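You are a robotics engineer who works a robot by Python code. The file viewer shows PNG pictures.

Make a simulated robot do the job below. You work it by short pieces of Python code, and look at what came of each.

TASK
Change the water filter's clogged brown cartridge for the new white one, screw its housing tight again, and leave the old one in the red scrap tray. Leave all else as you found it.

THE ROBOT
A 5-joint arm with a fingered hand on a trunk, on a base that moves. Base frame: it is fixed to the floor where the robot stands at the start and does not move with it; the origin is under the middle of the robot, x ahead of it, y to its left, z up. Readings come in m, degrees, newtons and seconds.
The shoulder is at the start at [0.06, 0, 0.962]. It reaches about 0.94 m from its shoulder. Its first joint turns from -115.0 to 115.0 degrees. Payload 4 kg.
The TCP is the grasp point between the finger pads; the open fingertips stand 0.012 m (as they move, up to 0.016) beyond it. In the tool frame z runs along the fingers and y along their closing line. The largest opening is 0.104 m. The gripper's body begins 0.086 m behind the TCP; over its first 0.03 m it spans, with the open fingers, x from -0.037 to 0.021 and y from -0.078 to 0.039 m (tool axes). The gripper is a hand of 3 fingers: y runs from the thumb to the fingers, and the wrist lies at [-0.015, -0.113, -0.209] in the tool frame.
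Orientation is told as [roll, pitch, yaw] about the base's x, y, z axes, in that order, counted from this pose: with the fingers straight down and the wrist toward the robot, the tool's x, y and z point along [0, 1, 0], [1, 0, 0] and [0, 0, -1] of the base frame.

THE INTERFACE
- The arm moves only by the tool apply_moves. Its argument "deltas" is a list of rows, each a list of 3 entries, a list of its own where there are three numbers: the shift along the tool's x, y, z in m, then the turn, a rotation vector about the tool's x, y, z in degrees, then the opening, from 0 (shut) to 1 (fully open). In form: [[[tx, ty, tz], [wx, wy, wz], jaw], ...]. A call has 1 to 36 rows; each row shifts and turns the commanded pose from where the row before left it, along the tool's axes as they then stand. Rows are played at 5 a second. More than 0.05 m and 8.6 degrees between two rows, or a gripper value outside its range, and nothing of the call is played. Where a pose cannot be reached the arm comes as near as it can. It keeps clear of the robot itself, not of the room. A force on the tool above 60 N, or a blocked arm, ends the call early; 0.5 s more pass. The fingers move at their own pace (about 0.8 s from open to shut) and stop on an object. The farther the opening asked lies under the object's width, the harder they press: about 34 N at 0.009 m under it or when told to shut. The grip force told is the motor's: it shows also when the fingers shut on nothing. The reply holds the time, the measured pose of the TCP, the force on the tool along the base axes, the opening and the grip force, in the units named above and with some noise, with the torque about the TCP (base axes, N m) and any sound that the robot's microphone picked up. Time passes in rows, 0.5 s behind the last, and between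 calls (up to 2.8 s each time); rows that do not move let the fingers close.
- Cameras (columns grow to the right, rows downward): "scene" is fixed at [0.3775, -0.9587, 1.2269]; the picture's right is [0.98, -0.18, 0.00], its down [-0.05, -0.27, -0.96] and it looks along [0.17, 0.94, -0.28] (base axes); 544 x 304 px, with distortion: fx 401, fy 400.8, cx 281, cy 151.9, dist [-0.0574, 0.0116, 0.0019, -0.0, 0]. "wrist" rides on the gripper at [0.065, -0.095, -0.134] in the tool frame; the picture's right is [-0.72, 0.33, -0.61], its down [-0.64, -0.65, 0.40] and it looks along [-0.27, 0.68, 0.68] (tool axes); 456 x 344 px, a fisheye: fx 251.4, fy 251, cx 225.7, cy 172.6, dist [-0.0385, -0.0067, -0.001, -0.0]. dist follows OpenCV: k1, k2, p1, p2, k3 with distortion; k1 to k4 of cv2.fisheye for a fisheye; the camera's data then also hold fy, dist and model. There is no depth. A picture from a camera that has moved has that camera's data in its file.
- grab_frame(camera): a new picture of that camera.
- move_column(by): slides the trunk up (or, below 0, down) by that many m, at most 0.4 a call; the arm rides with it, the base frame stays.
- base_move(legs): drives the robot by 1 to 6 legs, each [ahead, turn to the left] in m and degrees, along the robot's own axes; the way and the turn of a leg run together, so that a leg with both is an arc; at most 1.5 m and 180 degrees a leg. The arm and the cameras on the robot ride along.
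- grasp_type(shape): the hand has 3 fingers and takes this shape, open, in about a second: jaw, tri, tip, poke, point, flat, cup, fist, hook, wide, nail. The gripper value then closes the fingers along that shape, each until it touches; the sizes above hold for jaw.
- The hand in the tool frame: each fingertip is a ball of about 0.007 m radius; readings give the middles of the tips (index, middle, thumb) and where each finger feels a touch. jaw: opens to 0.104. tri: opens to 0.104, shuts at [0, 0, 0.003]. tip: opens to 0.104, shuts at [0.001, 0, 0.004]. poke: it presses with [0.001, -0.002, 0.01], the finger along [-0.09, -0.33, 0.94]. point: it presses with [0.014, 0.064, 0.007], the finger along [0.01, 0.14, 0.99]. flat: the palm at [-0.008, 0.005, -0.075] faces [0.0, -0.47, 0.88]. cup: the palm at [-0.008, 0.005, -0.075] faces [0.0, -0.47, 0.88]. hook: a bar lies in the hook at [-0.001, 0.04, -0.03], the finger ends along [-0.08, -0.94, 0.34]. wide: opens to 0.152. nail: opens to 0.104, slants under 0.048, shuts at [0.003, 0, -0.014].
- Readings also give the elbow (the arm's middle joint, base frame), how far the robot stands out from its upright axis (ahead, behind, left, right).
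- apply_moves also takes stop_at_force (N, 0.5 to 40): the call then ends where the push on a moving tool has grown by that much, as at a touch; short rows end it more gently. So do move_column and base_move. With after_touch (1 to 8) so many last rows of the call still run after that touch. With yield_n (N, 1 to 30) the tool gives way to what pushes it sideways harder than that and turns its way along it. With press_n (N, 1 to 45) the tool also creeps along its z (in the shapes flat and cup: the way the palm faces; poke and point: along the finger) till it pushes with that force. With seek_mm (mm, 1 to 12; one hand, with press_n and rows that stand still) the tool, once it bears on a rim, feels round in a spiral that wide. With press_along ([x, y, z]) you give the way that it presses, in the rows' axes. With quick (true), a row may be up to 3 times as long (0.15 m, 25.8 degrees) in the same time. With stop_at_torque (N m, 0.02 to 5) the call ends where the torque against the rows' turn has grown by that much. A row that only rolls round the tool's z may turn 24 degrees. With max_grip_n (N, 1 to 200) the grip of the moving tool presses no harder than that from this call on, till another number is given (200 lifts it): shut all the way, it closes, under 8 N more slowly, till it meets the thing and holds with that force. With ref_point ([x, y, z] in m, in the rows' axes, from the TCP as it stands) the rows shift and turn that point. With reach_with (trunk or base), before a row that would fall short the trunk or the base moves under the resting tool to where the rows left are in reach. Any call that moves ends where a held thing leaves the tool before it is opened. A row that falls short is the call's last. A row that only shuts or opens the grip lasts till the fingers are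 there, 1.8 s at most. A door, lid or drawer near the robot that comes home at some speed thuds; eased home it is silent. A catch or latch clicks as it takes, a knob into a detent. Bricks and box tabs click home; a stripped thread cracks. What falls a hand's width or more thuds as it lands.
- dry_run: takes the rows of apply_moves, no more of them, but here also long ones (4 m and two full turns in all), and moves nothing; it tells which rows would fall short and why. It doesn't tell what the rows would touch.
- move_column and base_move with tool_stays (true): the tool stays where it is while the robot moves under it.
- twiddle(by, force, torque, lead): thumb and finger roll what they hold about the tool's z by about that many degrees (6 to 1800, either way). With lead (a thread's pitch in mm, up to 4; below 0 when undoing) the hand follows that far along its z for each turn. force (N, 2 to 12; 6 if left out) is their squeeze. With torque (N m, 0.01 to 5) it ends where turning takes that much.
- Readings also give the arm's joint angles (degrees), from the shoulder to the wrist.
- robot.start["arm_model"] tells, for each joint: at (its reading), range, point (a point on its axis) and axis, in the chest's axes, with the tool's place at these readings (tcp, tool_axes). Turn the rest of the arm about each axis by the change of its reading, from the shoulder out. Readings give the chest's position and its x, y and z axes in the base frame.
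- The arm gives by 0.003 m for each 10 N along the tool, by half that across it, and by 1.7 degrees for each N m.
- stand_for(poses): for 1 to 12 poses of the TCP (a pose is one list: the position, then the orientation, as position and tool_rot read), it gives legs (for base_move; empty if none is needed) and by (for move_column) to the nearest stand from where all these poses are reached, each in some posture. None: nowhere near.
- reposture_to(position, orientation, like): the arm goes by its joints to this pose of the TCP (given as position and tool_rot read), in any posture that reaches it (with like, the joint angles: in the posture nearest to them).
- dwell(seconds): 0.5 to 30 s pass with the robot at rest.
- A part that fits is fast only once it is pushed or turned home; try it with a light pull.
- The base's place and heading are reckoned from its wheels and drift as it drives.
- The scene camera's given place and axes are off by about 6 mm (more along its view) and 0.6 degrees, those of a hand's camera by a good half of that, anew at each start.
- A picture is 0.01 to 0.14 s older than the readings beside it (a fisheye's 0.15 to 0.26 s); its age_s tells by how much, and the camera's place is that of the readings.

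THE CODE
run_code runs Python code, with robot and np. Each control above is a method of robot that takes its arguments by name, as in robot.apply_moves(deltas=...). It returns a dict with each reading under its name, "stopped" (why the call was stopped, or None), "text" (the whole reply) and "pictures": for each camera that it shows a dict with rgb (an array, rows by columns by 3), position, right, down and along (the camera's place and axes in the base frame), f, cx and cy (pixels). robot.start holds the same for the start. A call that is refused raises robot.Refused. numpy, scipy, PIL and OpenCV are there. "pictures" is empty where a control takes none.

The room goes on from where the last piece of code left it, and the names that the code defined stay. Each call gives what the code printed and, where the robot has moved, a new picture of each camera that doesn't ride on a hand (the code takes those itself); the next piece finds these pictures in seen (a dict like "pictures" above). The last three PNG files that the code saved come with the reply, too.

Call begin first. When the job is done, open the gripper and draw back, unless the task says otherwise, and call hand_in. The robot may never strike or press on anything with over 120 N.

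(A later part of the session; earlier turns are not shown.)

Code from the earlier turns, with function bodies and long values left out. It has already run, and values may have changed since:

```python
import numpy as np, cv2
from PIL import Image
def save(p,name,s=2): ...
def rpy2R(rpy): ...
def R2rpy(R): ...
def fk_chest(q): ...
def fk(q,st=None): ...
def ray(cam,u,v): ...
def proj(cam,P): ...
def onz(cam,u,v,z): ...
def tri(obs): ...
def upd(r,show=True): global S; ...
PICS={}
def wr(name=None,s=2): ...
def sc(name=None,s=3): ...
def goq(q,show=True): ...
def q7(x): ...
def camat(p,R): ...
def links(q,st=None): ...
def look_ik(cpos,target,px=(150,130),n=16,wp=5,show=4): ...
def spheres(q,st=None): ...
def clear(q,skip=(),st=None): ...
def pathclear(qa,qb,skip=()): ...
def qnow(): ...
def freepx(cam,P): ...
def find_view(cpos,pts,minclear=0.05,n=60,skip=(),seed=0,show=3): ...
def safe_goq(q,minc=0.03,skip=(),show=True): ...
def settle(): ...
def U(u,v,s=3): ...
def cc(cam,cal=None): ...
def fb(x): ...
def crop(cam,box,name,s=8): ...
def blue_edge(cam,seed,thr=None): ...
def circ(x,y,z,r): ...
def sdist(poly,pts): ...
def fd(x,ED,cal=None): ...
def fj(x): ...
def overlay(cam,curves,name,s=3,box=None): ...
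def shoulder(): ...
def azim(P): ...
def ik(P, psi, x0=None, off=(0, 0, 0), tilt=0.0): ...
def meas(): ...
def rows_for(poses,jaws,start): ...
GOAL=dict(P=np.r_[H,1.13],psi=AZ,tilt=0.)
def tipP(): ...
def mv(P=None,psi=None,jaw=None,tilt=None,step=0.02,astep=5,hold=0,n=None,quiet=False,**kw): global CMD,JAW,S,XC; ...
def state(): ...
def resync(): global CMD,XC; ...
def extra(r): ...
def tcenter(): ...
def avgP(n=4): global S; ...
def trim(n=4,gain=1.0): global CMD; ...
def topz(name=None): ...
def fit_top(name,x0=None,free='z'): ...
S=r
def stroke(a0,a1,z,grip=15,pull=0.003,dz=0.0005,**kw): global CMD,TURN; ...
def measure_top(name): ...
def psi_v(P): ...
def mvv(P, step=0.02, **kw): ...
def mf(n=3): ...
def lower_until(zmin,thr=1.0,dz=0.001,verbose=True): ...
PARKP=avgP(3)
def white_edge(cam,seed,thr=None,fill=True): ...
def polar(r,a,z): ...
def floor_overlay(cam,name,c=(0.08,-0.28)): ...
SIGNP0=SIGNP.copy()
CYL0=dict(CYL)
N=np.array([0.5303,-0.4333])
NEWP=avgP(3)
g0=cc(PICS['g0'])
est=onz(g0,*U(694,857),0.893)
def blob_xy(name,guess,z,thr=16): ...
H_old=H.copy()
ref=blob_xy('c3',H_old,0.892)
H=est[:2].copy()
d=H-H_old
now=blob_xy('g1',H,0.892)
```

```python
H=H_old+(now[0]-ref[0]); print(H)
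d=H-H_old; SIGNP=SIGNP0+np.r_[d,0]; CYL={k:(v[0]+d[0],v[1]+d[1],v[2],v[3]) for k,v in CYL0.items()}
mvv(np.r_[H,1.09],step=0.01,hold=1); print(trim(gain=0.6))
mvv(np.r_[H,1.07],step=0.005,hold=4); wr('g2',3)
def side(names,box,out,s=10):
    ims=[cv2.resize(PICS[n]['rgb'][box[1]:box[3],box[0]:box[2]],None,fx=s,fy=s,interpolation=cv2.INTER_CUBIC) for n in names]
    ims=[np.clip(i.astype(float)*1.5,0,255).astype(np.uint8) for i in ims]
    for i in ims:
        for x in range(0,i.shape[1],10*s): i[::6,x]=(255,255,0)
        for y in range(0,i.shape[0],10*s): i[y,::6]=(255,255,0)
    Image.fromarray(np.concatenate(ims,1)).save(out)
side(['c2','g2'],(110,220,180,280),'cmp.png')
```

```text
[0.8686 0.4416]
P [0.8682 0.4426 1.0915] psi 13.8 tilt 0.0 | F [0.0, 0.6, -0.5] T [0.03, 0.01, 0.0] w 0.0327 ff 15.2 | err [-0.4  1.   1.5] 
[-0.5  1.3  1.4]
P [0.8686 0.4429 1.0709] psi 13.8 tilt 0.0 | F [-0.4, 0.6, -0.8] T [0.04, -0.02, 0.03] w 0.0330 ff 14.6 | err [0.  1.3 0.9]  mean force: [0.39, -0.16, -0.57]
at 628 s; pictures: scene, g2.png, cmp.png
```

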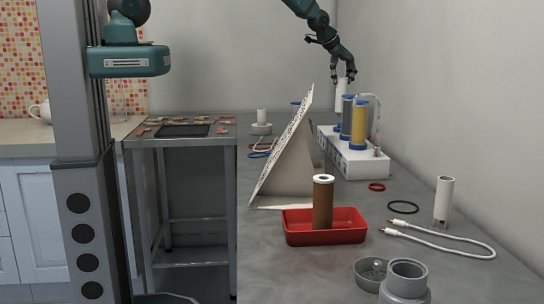

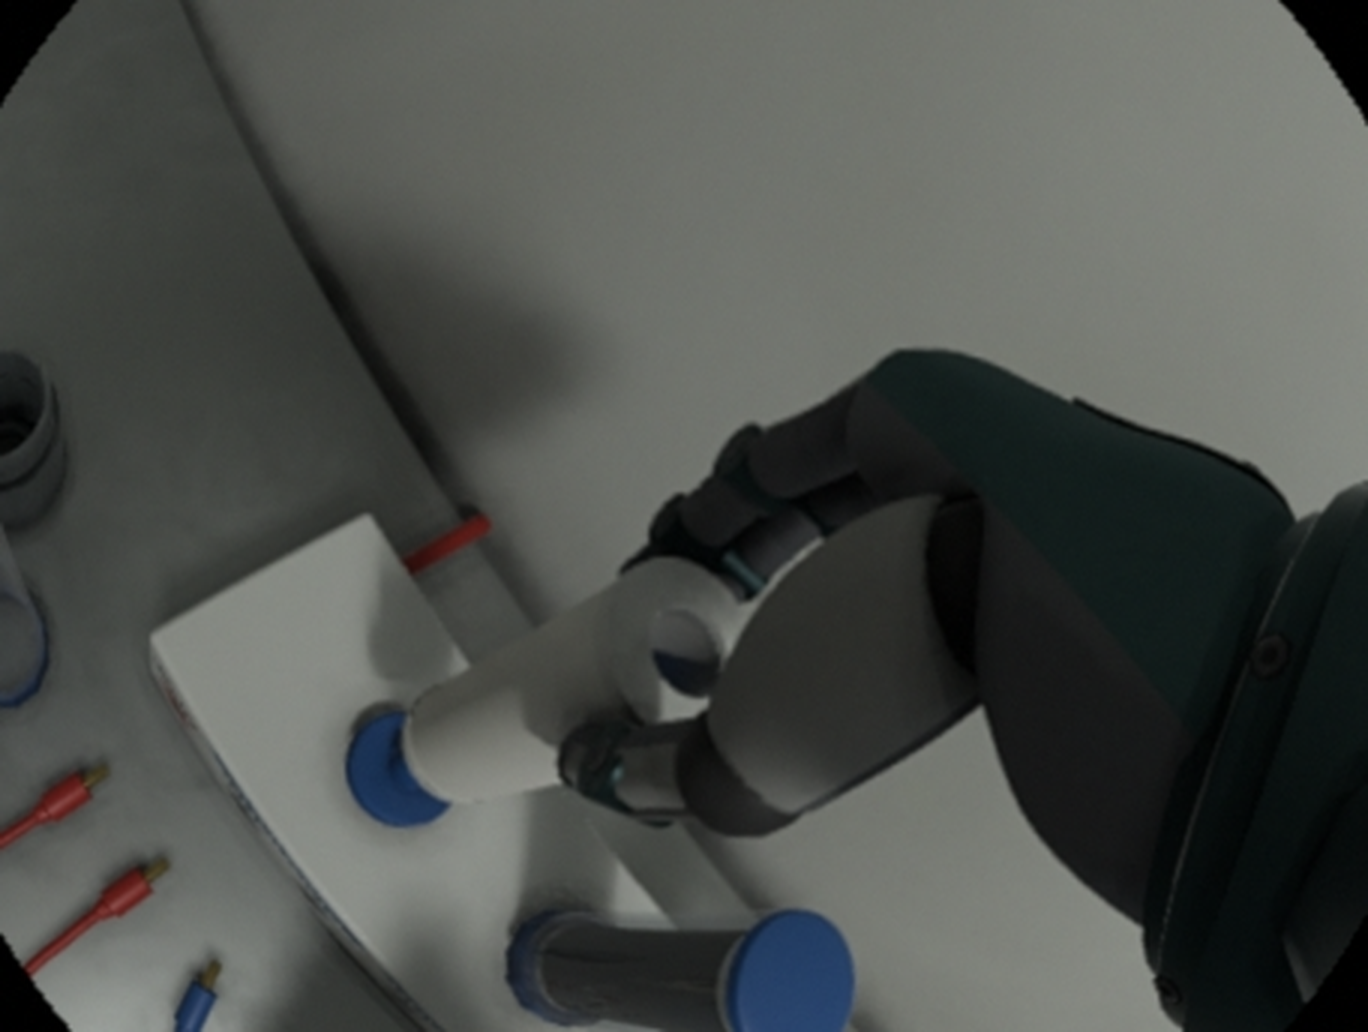

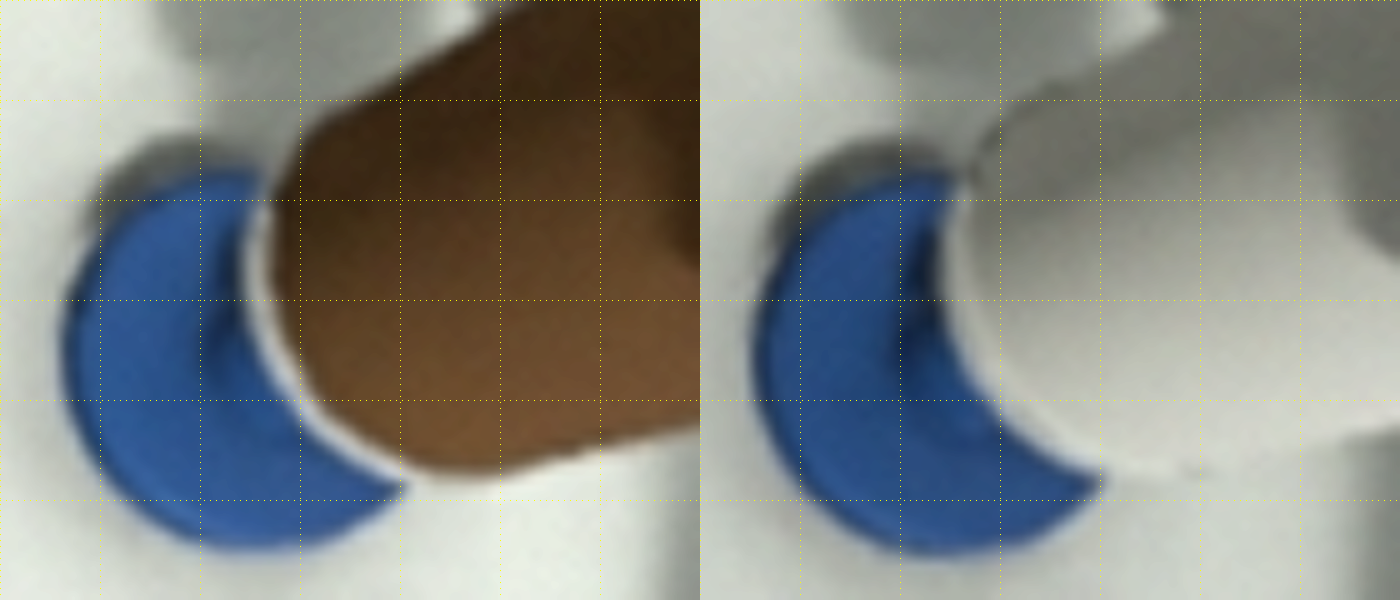

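```python
print(trim(gain=0.6))
mvv(np.r_[H,1.045],step=0.004,hold=3,stop_at_force=3)
hit=lower_until(1.0305,thr=0.8,dz=0.0015); wr('g3',3); side(['c1','g3'],(110,220,180,280),'cmp.png'); print(hit)
```

```text
[0.  1.2 0.9]
P [0.8686 0.4408 1.0443] psi 13.8 tilt -0.1 | F [-0.1, -0.8, -0.5] T [0.0, -0.01, -0.02] w 0.0330 ff 15.0 | err [ 0.  -0.8 -0.7]  mean force: [0.07, -0.04, -0.46]
1.0435 [0.8683 0.4416 1.0439] [ 0.14 -0.05 -0.39] [-0.02, -0.02, -0.01]
1.042 [0.869  0.4403 1.0434] [ 0.25  0.13 -0.73] [-0.01, 0.01, 0.01]
1.0405 [0.8672 0.4411 1.0404] [ 0.16  0.12 -0.35] [-0.01, 0.04, 0.03]
1.039 [0.8683 0.4411 1.0396] [ 0.45  0.08 -0.66] [0.0, 0.04, -0.04]
1.0375 [0.8686 0.442  1.0374] [-0.16 -0.07 -0.58] [-0.03, 0.0, 0.01]
1.036 [0.868  0.4405 1.0362] [ 0.17  0.26 -0.54] [0.0, 0.01, -0.02]
1.0345 [0.8686 0.4425 1.0342] [-0.06 -0.23 -0.98] [0.0, -0.01, 0.01]
1.033 [0.8679 0.4413 1.0323] [-0.07  0.28 -0.7 ] [0.02, -0.05, -0.03]
1.0315 [0.8686 0.4425 1.0303] [-0.08 -0.07 -0.31] [0.02, 0.03, -0.04]
1.03 [0.8687 0.4412 1.0305] [ 0.24 -0.01 -0.68] [0.01, 0.01, 0.03]
False
at 641 s; pictures: scene, g3.png, cmp.png
```

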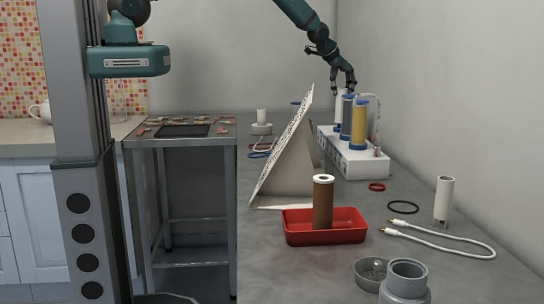

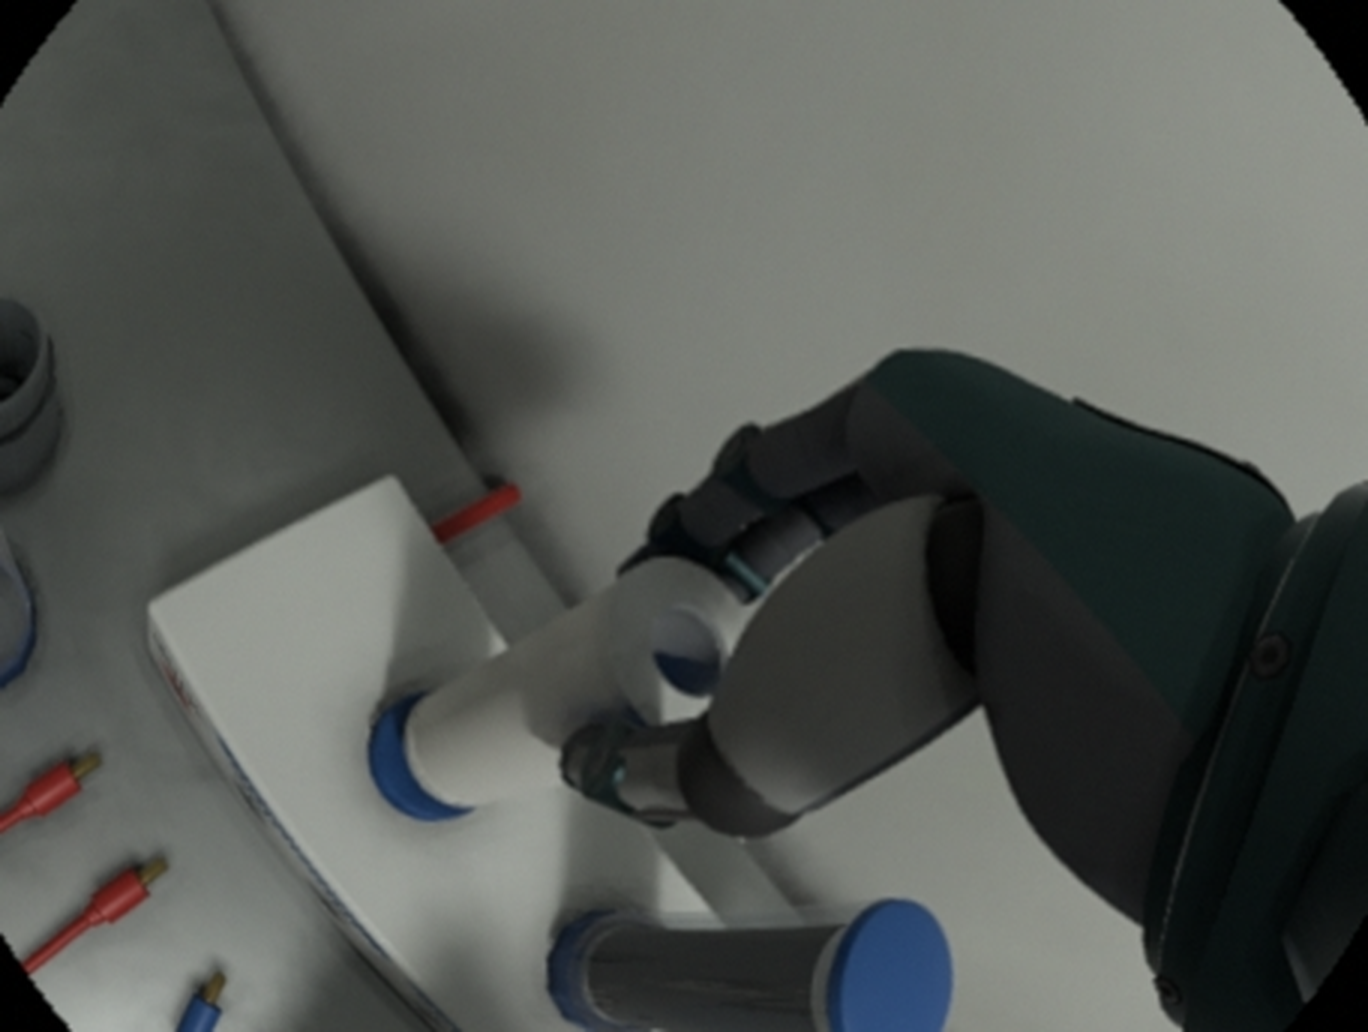

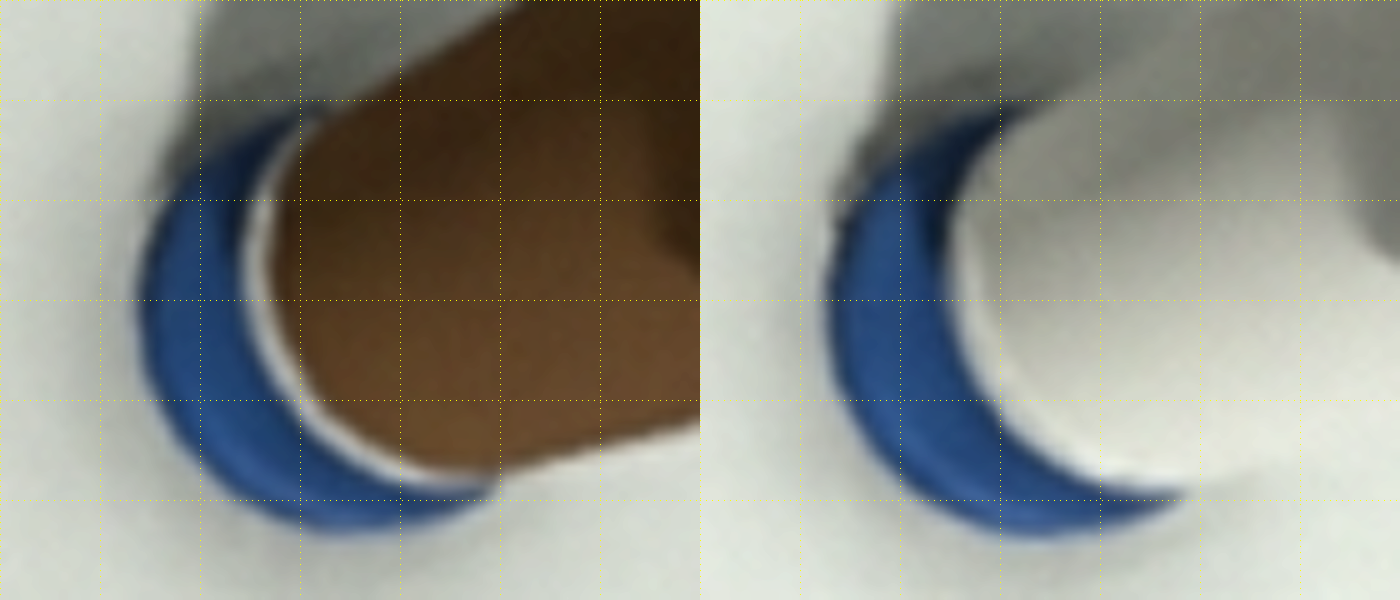

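```python
H=H+[-0.0003,0.0003]; mv(np.r_[H,GOAL['P'][2]],quiet=True)
hit=lower_until(1.005,thr=1.0,dz=0.0015); wr('g4',3); side(['c0','g4'],(110,220,180,280),'cmp.png'); print(hit)
```

```text
1.0285 [0.8684 0.4401 1.0282] [ 0.08  0.05 -0.47] [0.03, -0.03, 0.0]
1.027 [0.8681 0.4411 1.0261] [-0.09  0.02 -0.41] [0.02, 0.0, -0.01]
1.0255 [0.8679 0.4403 1.0251] [ 0.04 -0.18 -0.19] [0.02, 0.02, -0.01]
1.024 [0.8681 0.4413 1.0236] [ 0.42  0.1  -0.31] [-0.01, 0.02, -0.01]
1.0225 [0.8699 0.4405 1.0232] [-0.09 -0.12 -0.4 ] [-0.03, -0.01, 0.02]
1.021 [0.8697 0.4413 1.021 ] [ 0.49  0.32 -0.47] [0.02, 0.02, -0.04]
1.0195 [0.8679 0.4421 1.0181] [ 0.07 -0.04 -0.58] [0.0, 0.07, -0.04]
1.018 [0.8696 0.4418 1.0175] [ 0.13 -0.08 -0.56] [0.04, 0.03, 0.03]
1.0165 [0.8686 0.441  1.0153] [ 0.1  -0.23 -0.69] [-0.02, -0.05, -0.01]
1.015 [0.8681 0.4411 1.0147] [-0.11 -0.12 -0.23] [-0.01, 0.01, 0.01]
1.0135 [0.8689 0.441  1.0124] [ 0.23 -0.18 -0.49] [0.0, 0.0, 0.0]
1.012 [0.8691 0.4415 1.011 ] [ 0.    0.16 -0.43] [-0.01, -0.02, 0.01]
1.0105 [0.8689 0.441  1.0099] [-0.53 -0.07  0.  ] [-0.03, 0.03, -0.01]
1.009 [0.8687 0.4413 1.0096] [-0.34 -0.07  1.8 ] [-0.01, 0.0, 0.02]
True
at 654 s; pictures: scene, g4.png, cmp.png
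```

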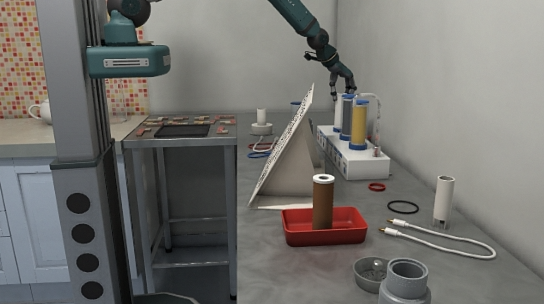

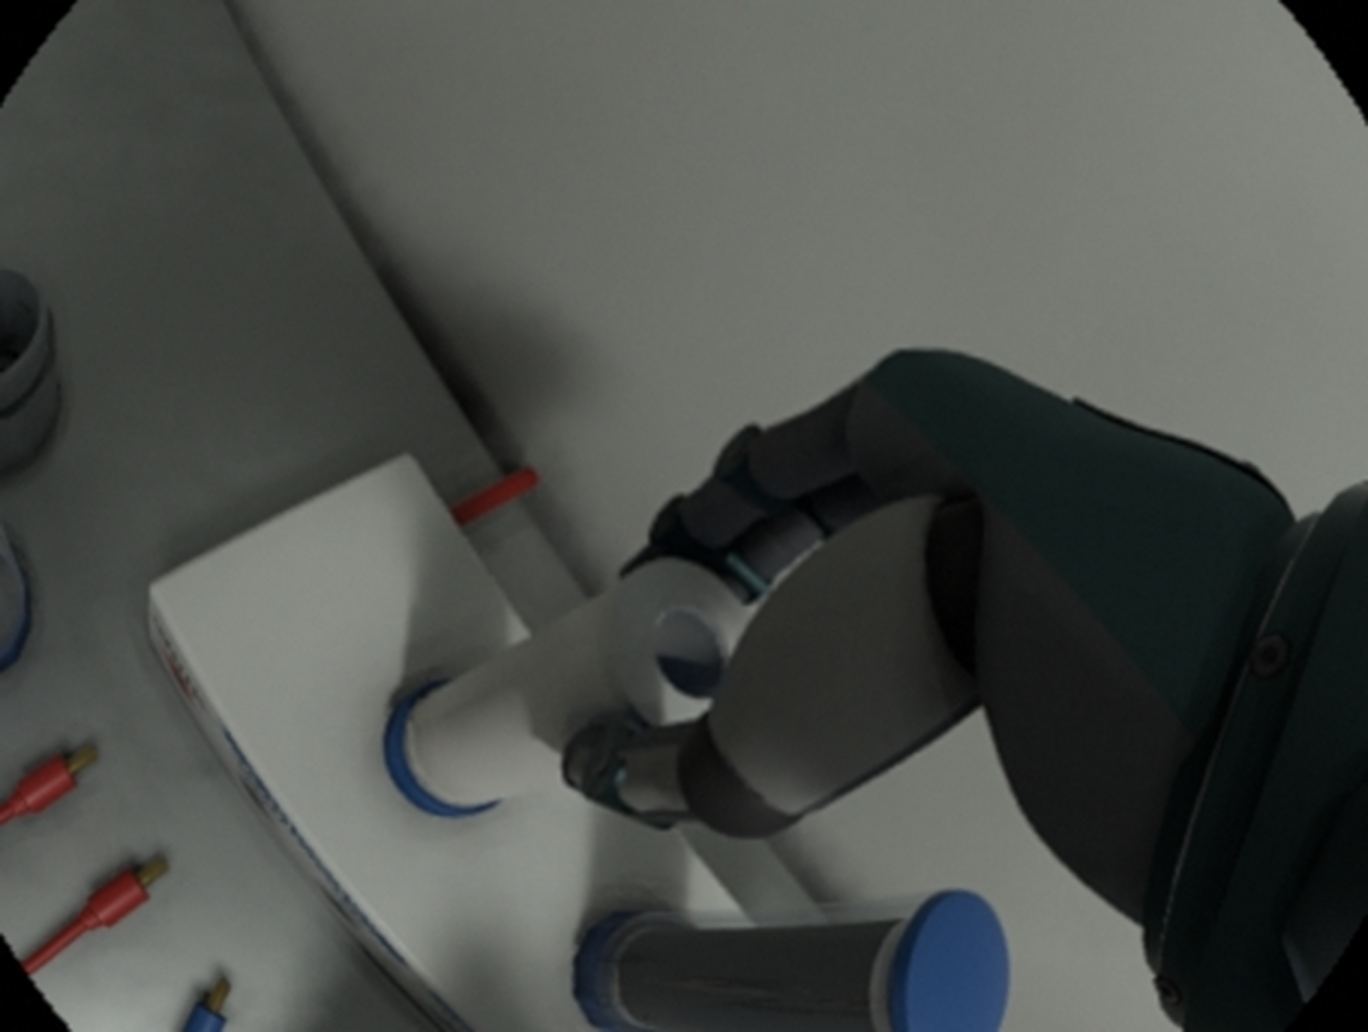

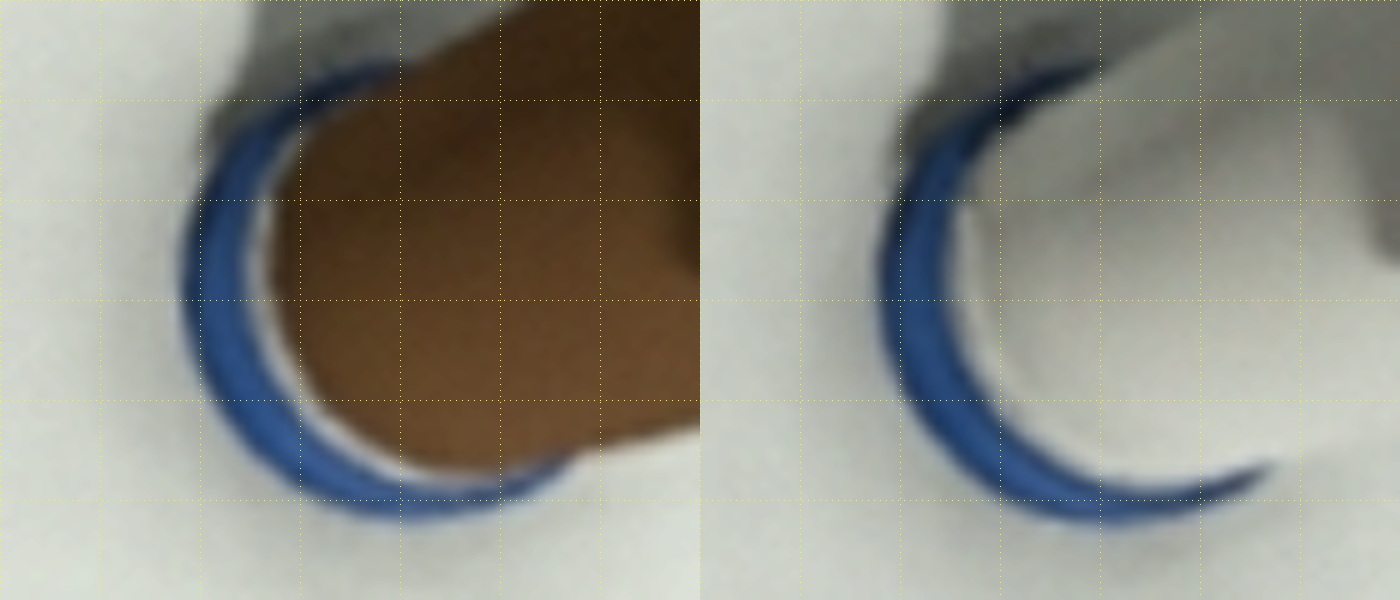

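```python
lower_until(1.005,thr=4.0,dz=0.001)
SEAT=avgP(3); print(SEAT,tcenter())
mv(np.r_[H,1.0095],hold=1)
mv(jaw=0.42,hold=2); mv(jaw=0.5,hold=1); mv(jaw=0.72,hold=1)
mvv(np.r_[H,1.06],step=0.008,jaw=0.72,hold=1); mv(jaw=0.85,hold=3); wr('g5',3)
# parked housing in the drifted frame: turn about the neck by the heading drift
g4=cc(PICS['g4']); c0_=cc(PICS['c0'])
a_new=onz(g4,*U(150,589),0.881)[:2]-H; a_old=onz(c0_,*U(157,578),0.881)[:2]-H_old
dth=np.arctan2(a_new[1],a_new[0])-np.arctan2(a_old[1],a_old[0]); print(np.degrees(dth),a_new,a_old)
Rz=np.array([[np.cos(dth),-np.sin(dth)],[np.sin(dth),np.cos(dth)]])
def newxy(p): return H+Rz@(np.array(p[:2])-H_old)
PK=newxy(PARKP); print(PK)
CYL={k:(*newxy(v),v[2],v[3]) for k,v in CYL0.items()}; SIGNP=np.array([np.r_[newxy(p),p[2]] for p in SIGNP0])
mvv(np.r_[H,1.09],step=0.012,quiet=True); mvv(np.r_[PK,1.09],step=0.015,quiet=True); mvv(np.r_[PK,1.02],step=0.012,hold=1); print(trim(gain=0.6))
mvv(np.r_[PK,1.0],step=0.01,hold=3); wr('g6',3)
print(fit_top('g6',x0=np.r_[PK,0.9742],free='xy'),fit_top('b8',x0=np.r_[PARKP[:2],0.9742],free='xy'),PARKP)
```

```text
1.008 [0.8679 0.4413 1.01  ] [-0.07  0.67  2.62] [0.05, 0.0, 0.01]
1.007 [0.8679 0.4416 1.0097] [-0.21  0.6   3.94] [0.01, 0.02, -0.01]
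1.006 [0.8684 0.4412 1.0096] [-1.08  1.51  5.48] [0.04, 0.03, 0.0]
[0.8683 0.4414 1.0096] (array([0.8677, 0.4416]), array([1.0096, 1.0097, 1.0104]))
P [0.8678 0.441  1.0101] psi 13.7 tilt 0.0 | F [-0.7, 0.9, 0.8] T [-0.01, -0.02, 0.04] w 0.0333 ff 14.3 | err [-0.5 -0.9  0.6] 
P [0.8679 0.4414 1.0096] psi 13.9 tilt 0.0 | F [-0.9, -0.4, 0.5] T [0.02, 0.0, -0.01] w 0.0430 ff 0.0 | err [-0.4 -0.5  0.1]  mean force: [-0.38, 0.06, -0.03]
P [0.8679 0.4414 1.0096] psi 13.9 tilt 0.0 | F [0.0, 0.0, -0.7] T [-0.01, -0.01, 0.0] w 0.0518 ff 0.0 | err [-0.4 -0.5  0.1]  mean force: [-0.09, 0.23, -0.18]
P [0.8679 0.4414 1.0096] psi 13.9 tilt 0.0 | F [-0.2, -0.2, 0.4] T [0.01, -0.03, 0.04] w 0.0744 ff 0.1 | err [-0.4 -0.5  0.1]  mean force: [-0.15, -0.23, -0.15]
P [0.8669 0.4419 1.06  ] psi 13.9 tilt 0.0 | F [-0.8, -0.2, 0.2] T [-0.01, 0.03, 0.01] w 0.0744 ff 0.1 | err [-1.4  0.   0. ] 
P [0.8671 0.442  1.06  ] psi 13.9 tilt 0.0 | F [0.1, -0.5, 0.0] T [-0.01, 0.02, 0.02] w 0.0880 ff 0.1 | err [-1.2  0.1  0. ]  mean force: [-0.2, 0.07, 0.07]
-1.9082572399584357 [-0.0548  0.1145] [-0.0584  0.1123]
[0.7449 0.6132]
P [0.7447 0.6137 1.0196] psi 30.9 tilt 0.1 | F [0.5, 0.0, -0.5] T [-0.03, 0.0, 0.03] w 0.0880 ff 0.1 | err [-0.2  0.5 -0.4] 
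[-0.3  0.4 -0.3]
P [0.7456 0.613  0.9983] psi 30.9 tilt 0.1 | F [0.3, 0.2, 0.6] T [0.02, 0.02, -0.01] w 0.0880 ff 0.2 | err [ 0.7 -0.2 -1.7]  mean force: [-0.4, 0.03, -0.08]
(array([0.7418, 0.6136]), 0.23) (array([0.7159, 0.6356]), 0.24) [0.7181 0.6362 0.9522]
at 675 s; pictures: scene, g5.png, g6.png
```

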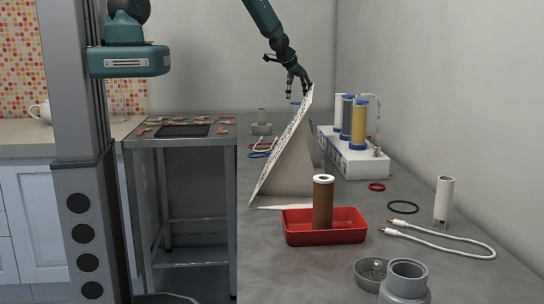

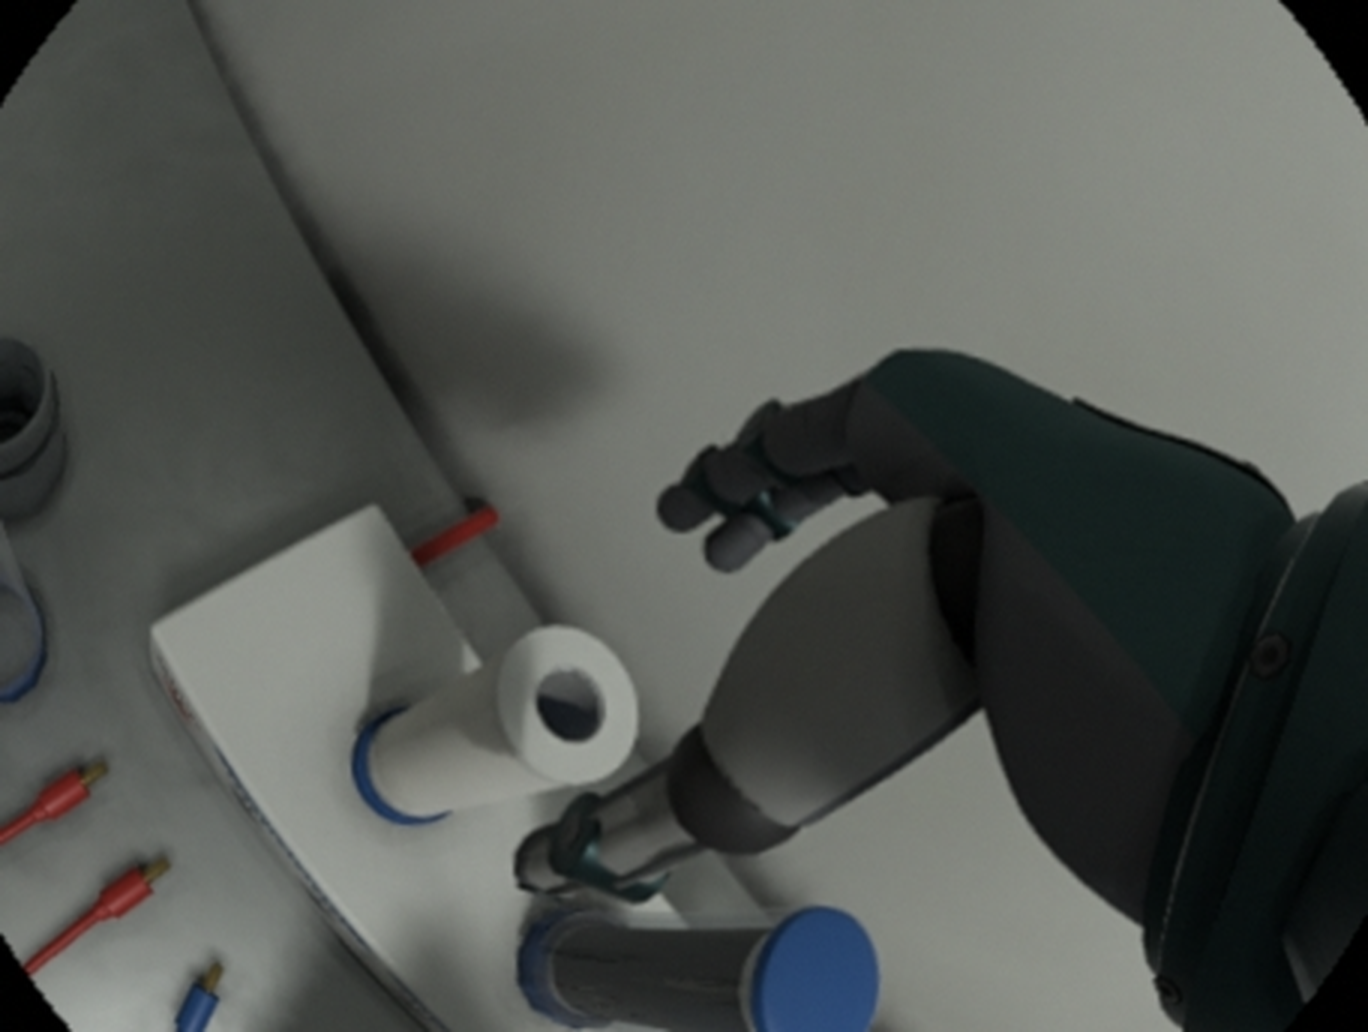

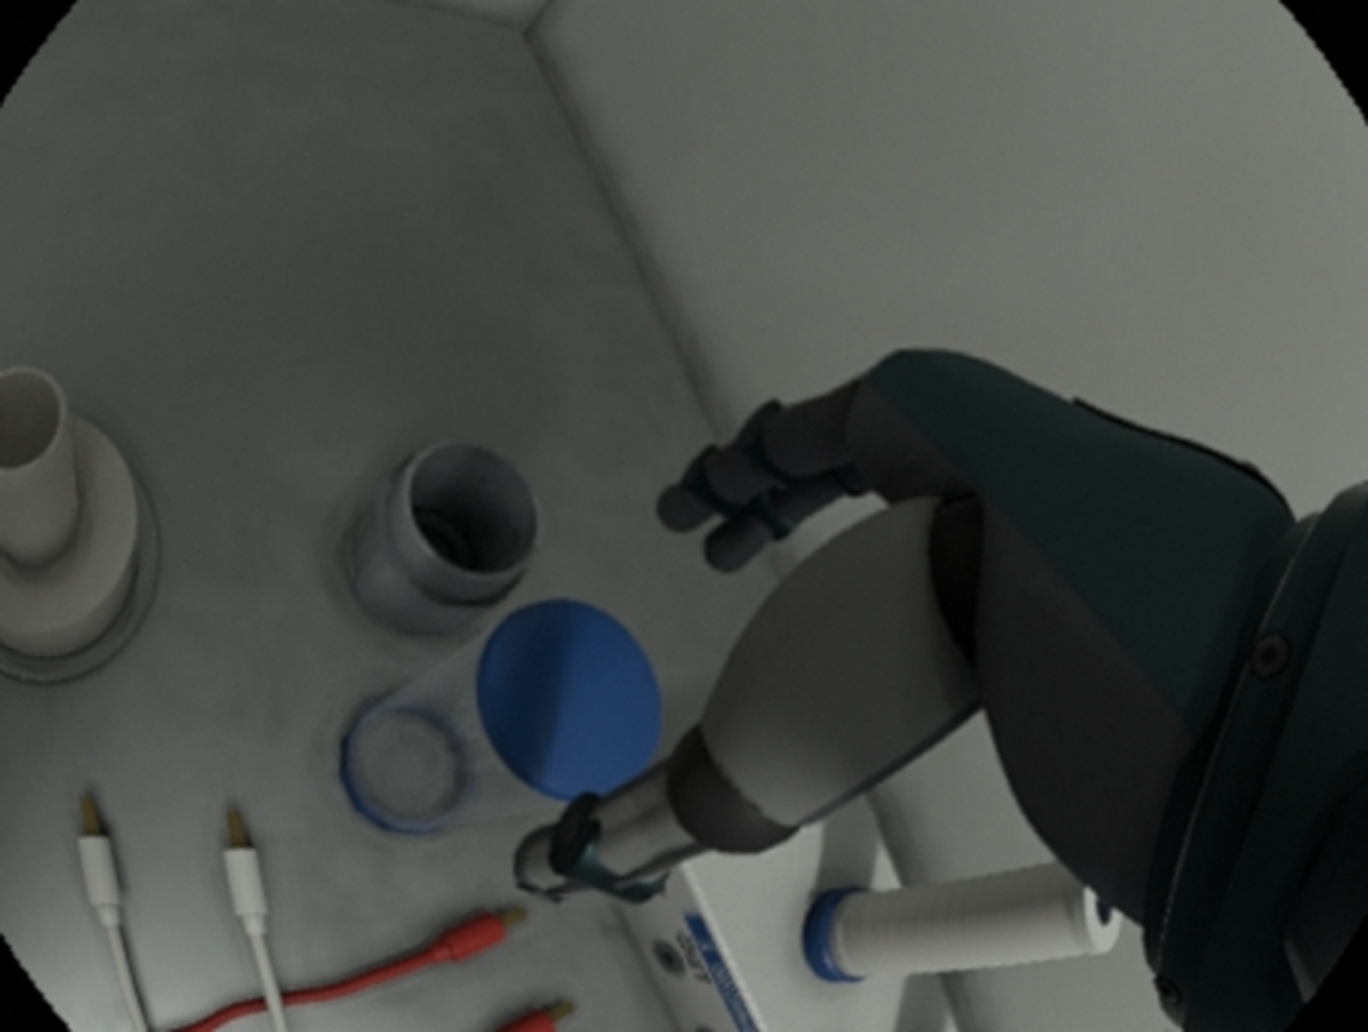

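```python
RAD=0.028
PK=np.array([0.7418,0.6136])+(PARKP[:2]-[0.7159,0.6356]); print(PK)
mvv(np.r_[PK,0.985],step=0.005,hold=1,quiet=True); print(trim(gain=0.5))
mvv(np.r_[PK,0.9528],step=0.005,stop_at_force=3); print(trim(gain=0.5)); mv(jaw=0.64,hold=2); mv(jaw=0.58,hold=2)
mv(jaw=0,hold=4,max_grip_n=6); mv(jaw=0,hold=3,max_grip_n=15); print(S['touch'],tcenter()); HGRIP=avgP(3); print(HGRIP)
mvv(np.r_[PK,0.97],step=0.003,hold=3); mvv(np.r_[PK,1.21],step=0.015,quiet=True)
mvv(np.r_[H,1.21],step=0.01,hold=2); print(trim(gain=0.6))
mvv(np.r_[H,1.18],step=0.005,hold=2); print(trim(gain=0.5))
mvv(np.r_[H,1.171],step=0.003,hold=4,stop_at_force=2); wr('h0',3); side(['b3','h0'],(110,215,180,285),'cmp.png')
```

```text
[0.744  0.6142]
[-1.2 -0.7 -0.6]
P [0.7437 0.6137 0.9515] psi 30.9 tilt 0.0 | F [0.9, 0.4, 0.7] T [-0.01, -0.01, 0.01] w 0.0880 ff 0.1 | err [-0.3 -0.5 -1.3] 
[-0.8 -0.7 -0.5]
P [0.7436 0.6142 0.9518] psi 30.9 tilt 0.1 | F [-0.4, 0.2, 0.0] T [0.0, 0.0, 0.0] w 0.0666 ff 0.0 | err [-0.4  0.  -1. ]  mean force: [0.03, -0.3, 0.39]
P [0.7437 0.6142 0.9518] psi 30.9 tilt 0.1 | F [0.1, 0.1, 0.2] T [0.0, 0.0, -0.02] w 0.0605 ff 0.0 | err [-0.3  0.  -1. ]  mean force: [-0.01, -0.06, 0.07]
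P [0.7438 0.6143 0.9516] psi 30.9 tilt 0.1 | F [0.4, 0.8, -0.2] T [0.04, -0.05, 0.02] w 0.0507 ff 5.9 | err [-0.2  0.1 -1.2]  mean force: [0.09, 0.26, 0.08]
P [0.7438 0.6143 0.9517] psi 30.9 tilt 0.1 | F [0.3, -0.7, 0.6] T [0.0, 0.0, 0.04] w 0.0482 ff 15.4 | err [-0.2  0.1 -1.1]  mean force: [-0.08, -0.17, -0.22]
[[0.0085, 0.0259, 0.0038], [-0.007, 0.027, 0.0036], [0.0011, -0.029, 0.0033]] (array([0.7437, 0.6133]), array([0.9516, 0.9518, 0.952 ]))
[0.7437 0.6143 0.9517]
P [0.7455 0.6142 0.9694] psi 30.9 tilt 0.1 | F [-0.5, -0.3, -1.0] T [-0.01, 0.01, -0.04] w 0.0482 ff 14.9 | err [ 1.5  0.  -0.6]  mean force: [-0.49, -0.08, -1.03]
P [0.8687 0.4424 1.2099] psi 13.8 tilt -0.0 | F [0.0, 0.1, -1.0] T [0.01, -0.01, -0.02] w 0.0480 ff 15.0 | err [ 0.4  0.5 -0.1]  mean force: [0.27, -0.04, -1.13]
[ 0.5  0.4 -0.1]
P [0.868  0.4414 1.1806] psi 13.7 tilt -0.0 | F [-0.9, -0.2, -1.7] T [0.0, 0.0, -0.02] w 0.0480 ff 15.2 | err [-0.3 -0.5  0.6]  mean force: [0.06, -0.39, -1.18]
[-0.2 -0.5  0.6]
P [0.869  0.4416 1.1717] psi 13.7 tilt -0.0 | F [0.5, 0.7, -1.7] T [0.01, 0.06, 0.02] w 0.0481 ff 15.0 | err [ 0.7 -0.3  0.7]  mean force: [-0.03, 0.04, -1.09]
at 707 s; pictures: scene, h0.png, cmp.png
```

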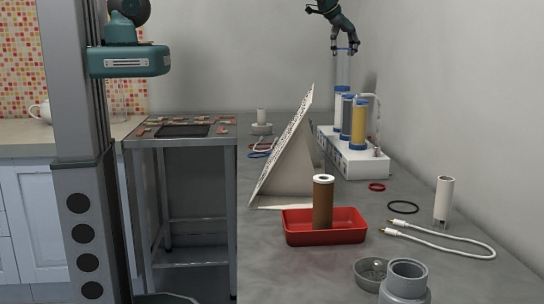

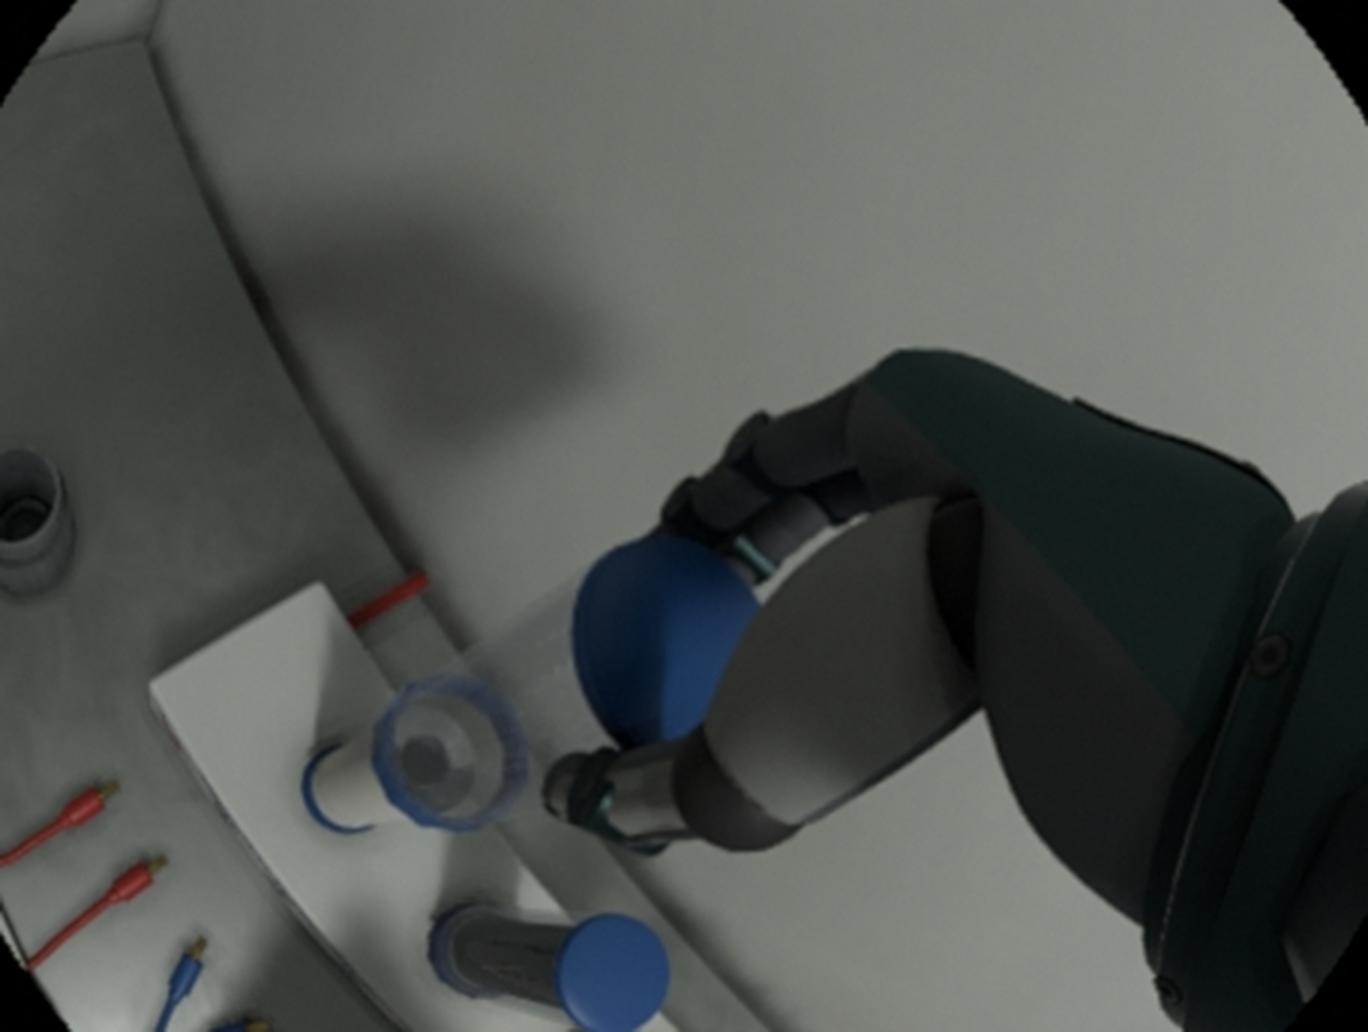

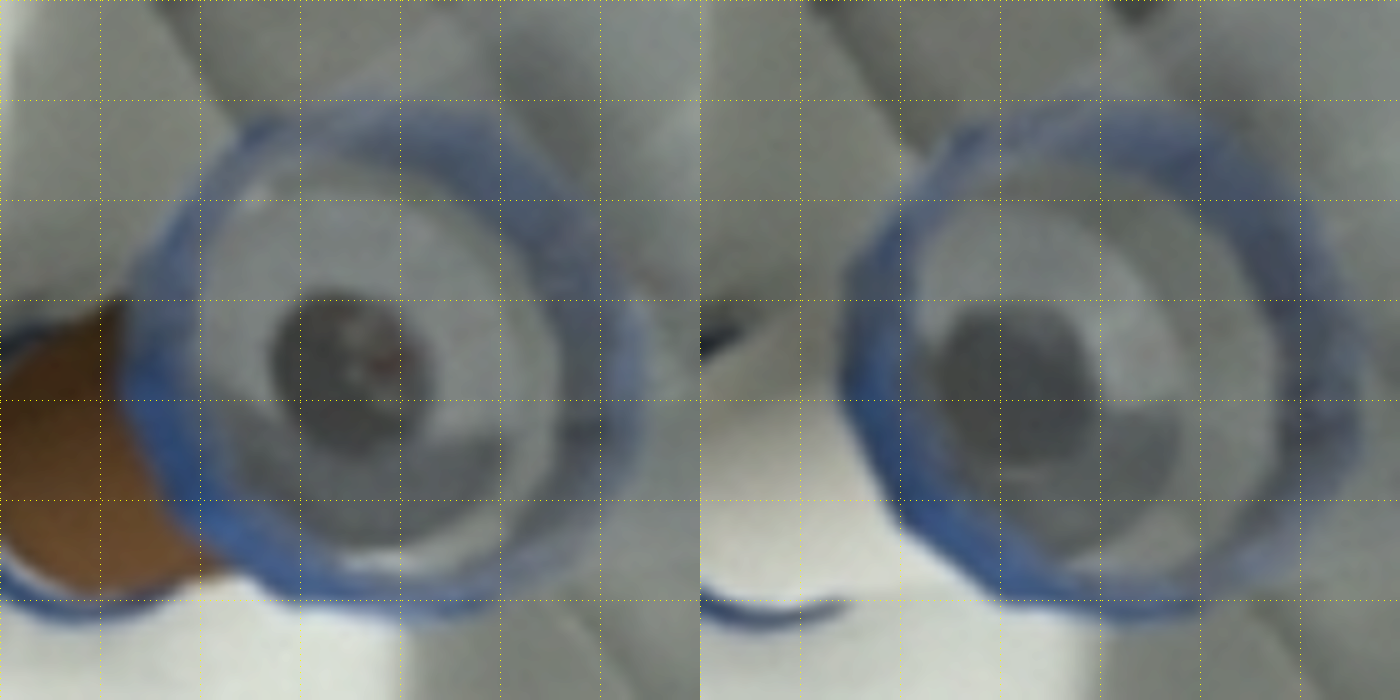

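```python
def ring_fit(name,ztip,guess,thr=9):
    cam=cc(PICS[name]); zb=ztip-0.137
    im=PICS[name]['rgb'].astype(np.float32); b=cv2.GaussianBlur(im[...,2]-im[...,0],(0,0),0.6)
    from scipy.ndimage import map_coordinates
    def ringpts(c):
        return np.concatenate([circ(c[0],c[1],zb+dz,0.0285) for dz in (0.002,0.006,0.010,0.014)])
    best=[]
    for dx in np.arange(-0.006,0.0061,0.00025):
        for dy in np.arange(-0.006,0.0061,0.00025):
            uv=proj(cam,ringpts(np.array(guess)+[dx,dy])); v=map_coordinates(b,[uv[:,1],uv[:,0]],order=1)
            best.append((np.mean(np.minimum(v,28)),dx,dy))
    best.sort(reverse=True); return np.array(guess)+np.mean([x[1:] for x in best[:5]],0)
rb=ring_fit('b3',1.1649,H_old); rh=ring_fit('h0',1.1717,H)
hb=onz(cc(PICS['b3']),110+35.4-.5,215+37.2-.5,1.0268)[:2]; hh_=onz(cc(PICS['h0']),110+31.8-.5,215+38.2-.5,1.0268)[:2]
print('old ring',rb-H_old,'old hole',hb-H_old,'ring-hole',rb-hb); print('new ring',rh-H,'new hole',hh_-H,'ring-hole',rh-hh_)
print('a16 ring',ring_fit('a16',1.0295,H_old)-H_old,'b4',ring_fit('b4',1.2053,H_old)-H_old)
```

```text
old ring [-0.0006  0.0004] old hole [-0.0015  0.0013] ring-hole [ 0.001  -0.0009]
new ring [ 0.002  -0.0029] new hole [-0.002   0.0009] ring-hole [ 0.0041 -0.0037]
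a16 ring [-0.0011  0.0005] b4 [-0.002   0.0014]
at 707 s; pictures: none, as the robot has not moved
```

```python
PV=psi_v(np.r_[H,1.1]); print(PV,GOAL)
mv(np.r_[H,1.171],psi=PV-2.4,tilt=-0.75,n=4,hold=4); wr('h1',3)
zt=avgP(2); print(zt-np.r_[H,1.171])
rh=ring_fit('h1',zt[2],H); print('ring',rh-H,'minus bias',rh-H-[-0.0016,0.0013])
side(['b3','h1'],(110,215,180,285),'cmp.png')
```

```text
13.649894509458107 {'P': array([0.8683, 0.4419, 1.171 ]), 'psi': np.float64(13.658145217915317), 'tilt': np.float64(0.09999999999999999)}
P [0.8679 0.4415 1.1713] psi 11.3 tilt -0.7 | F [0.5, 0.4, -1.6] T [0.02, -0.03, 0.0] w 0.0479 ff 15.4 | err [-0.4 -0.4  0.3]  mean force: [0.01, 0.04, -1.2]
[-0.     -0.0008  0.0006]
ring [-0.0014  0.0001] minus bias [ 0.0002 -0.0012]
at 710 s; pictures: scene, h1.png, cmp.png
```

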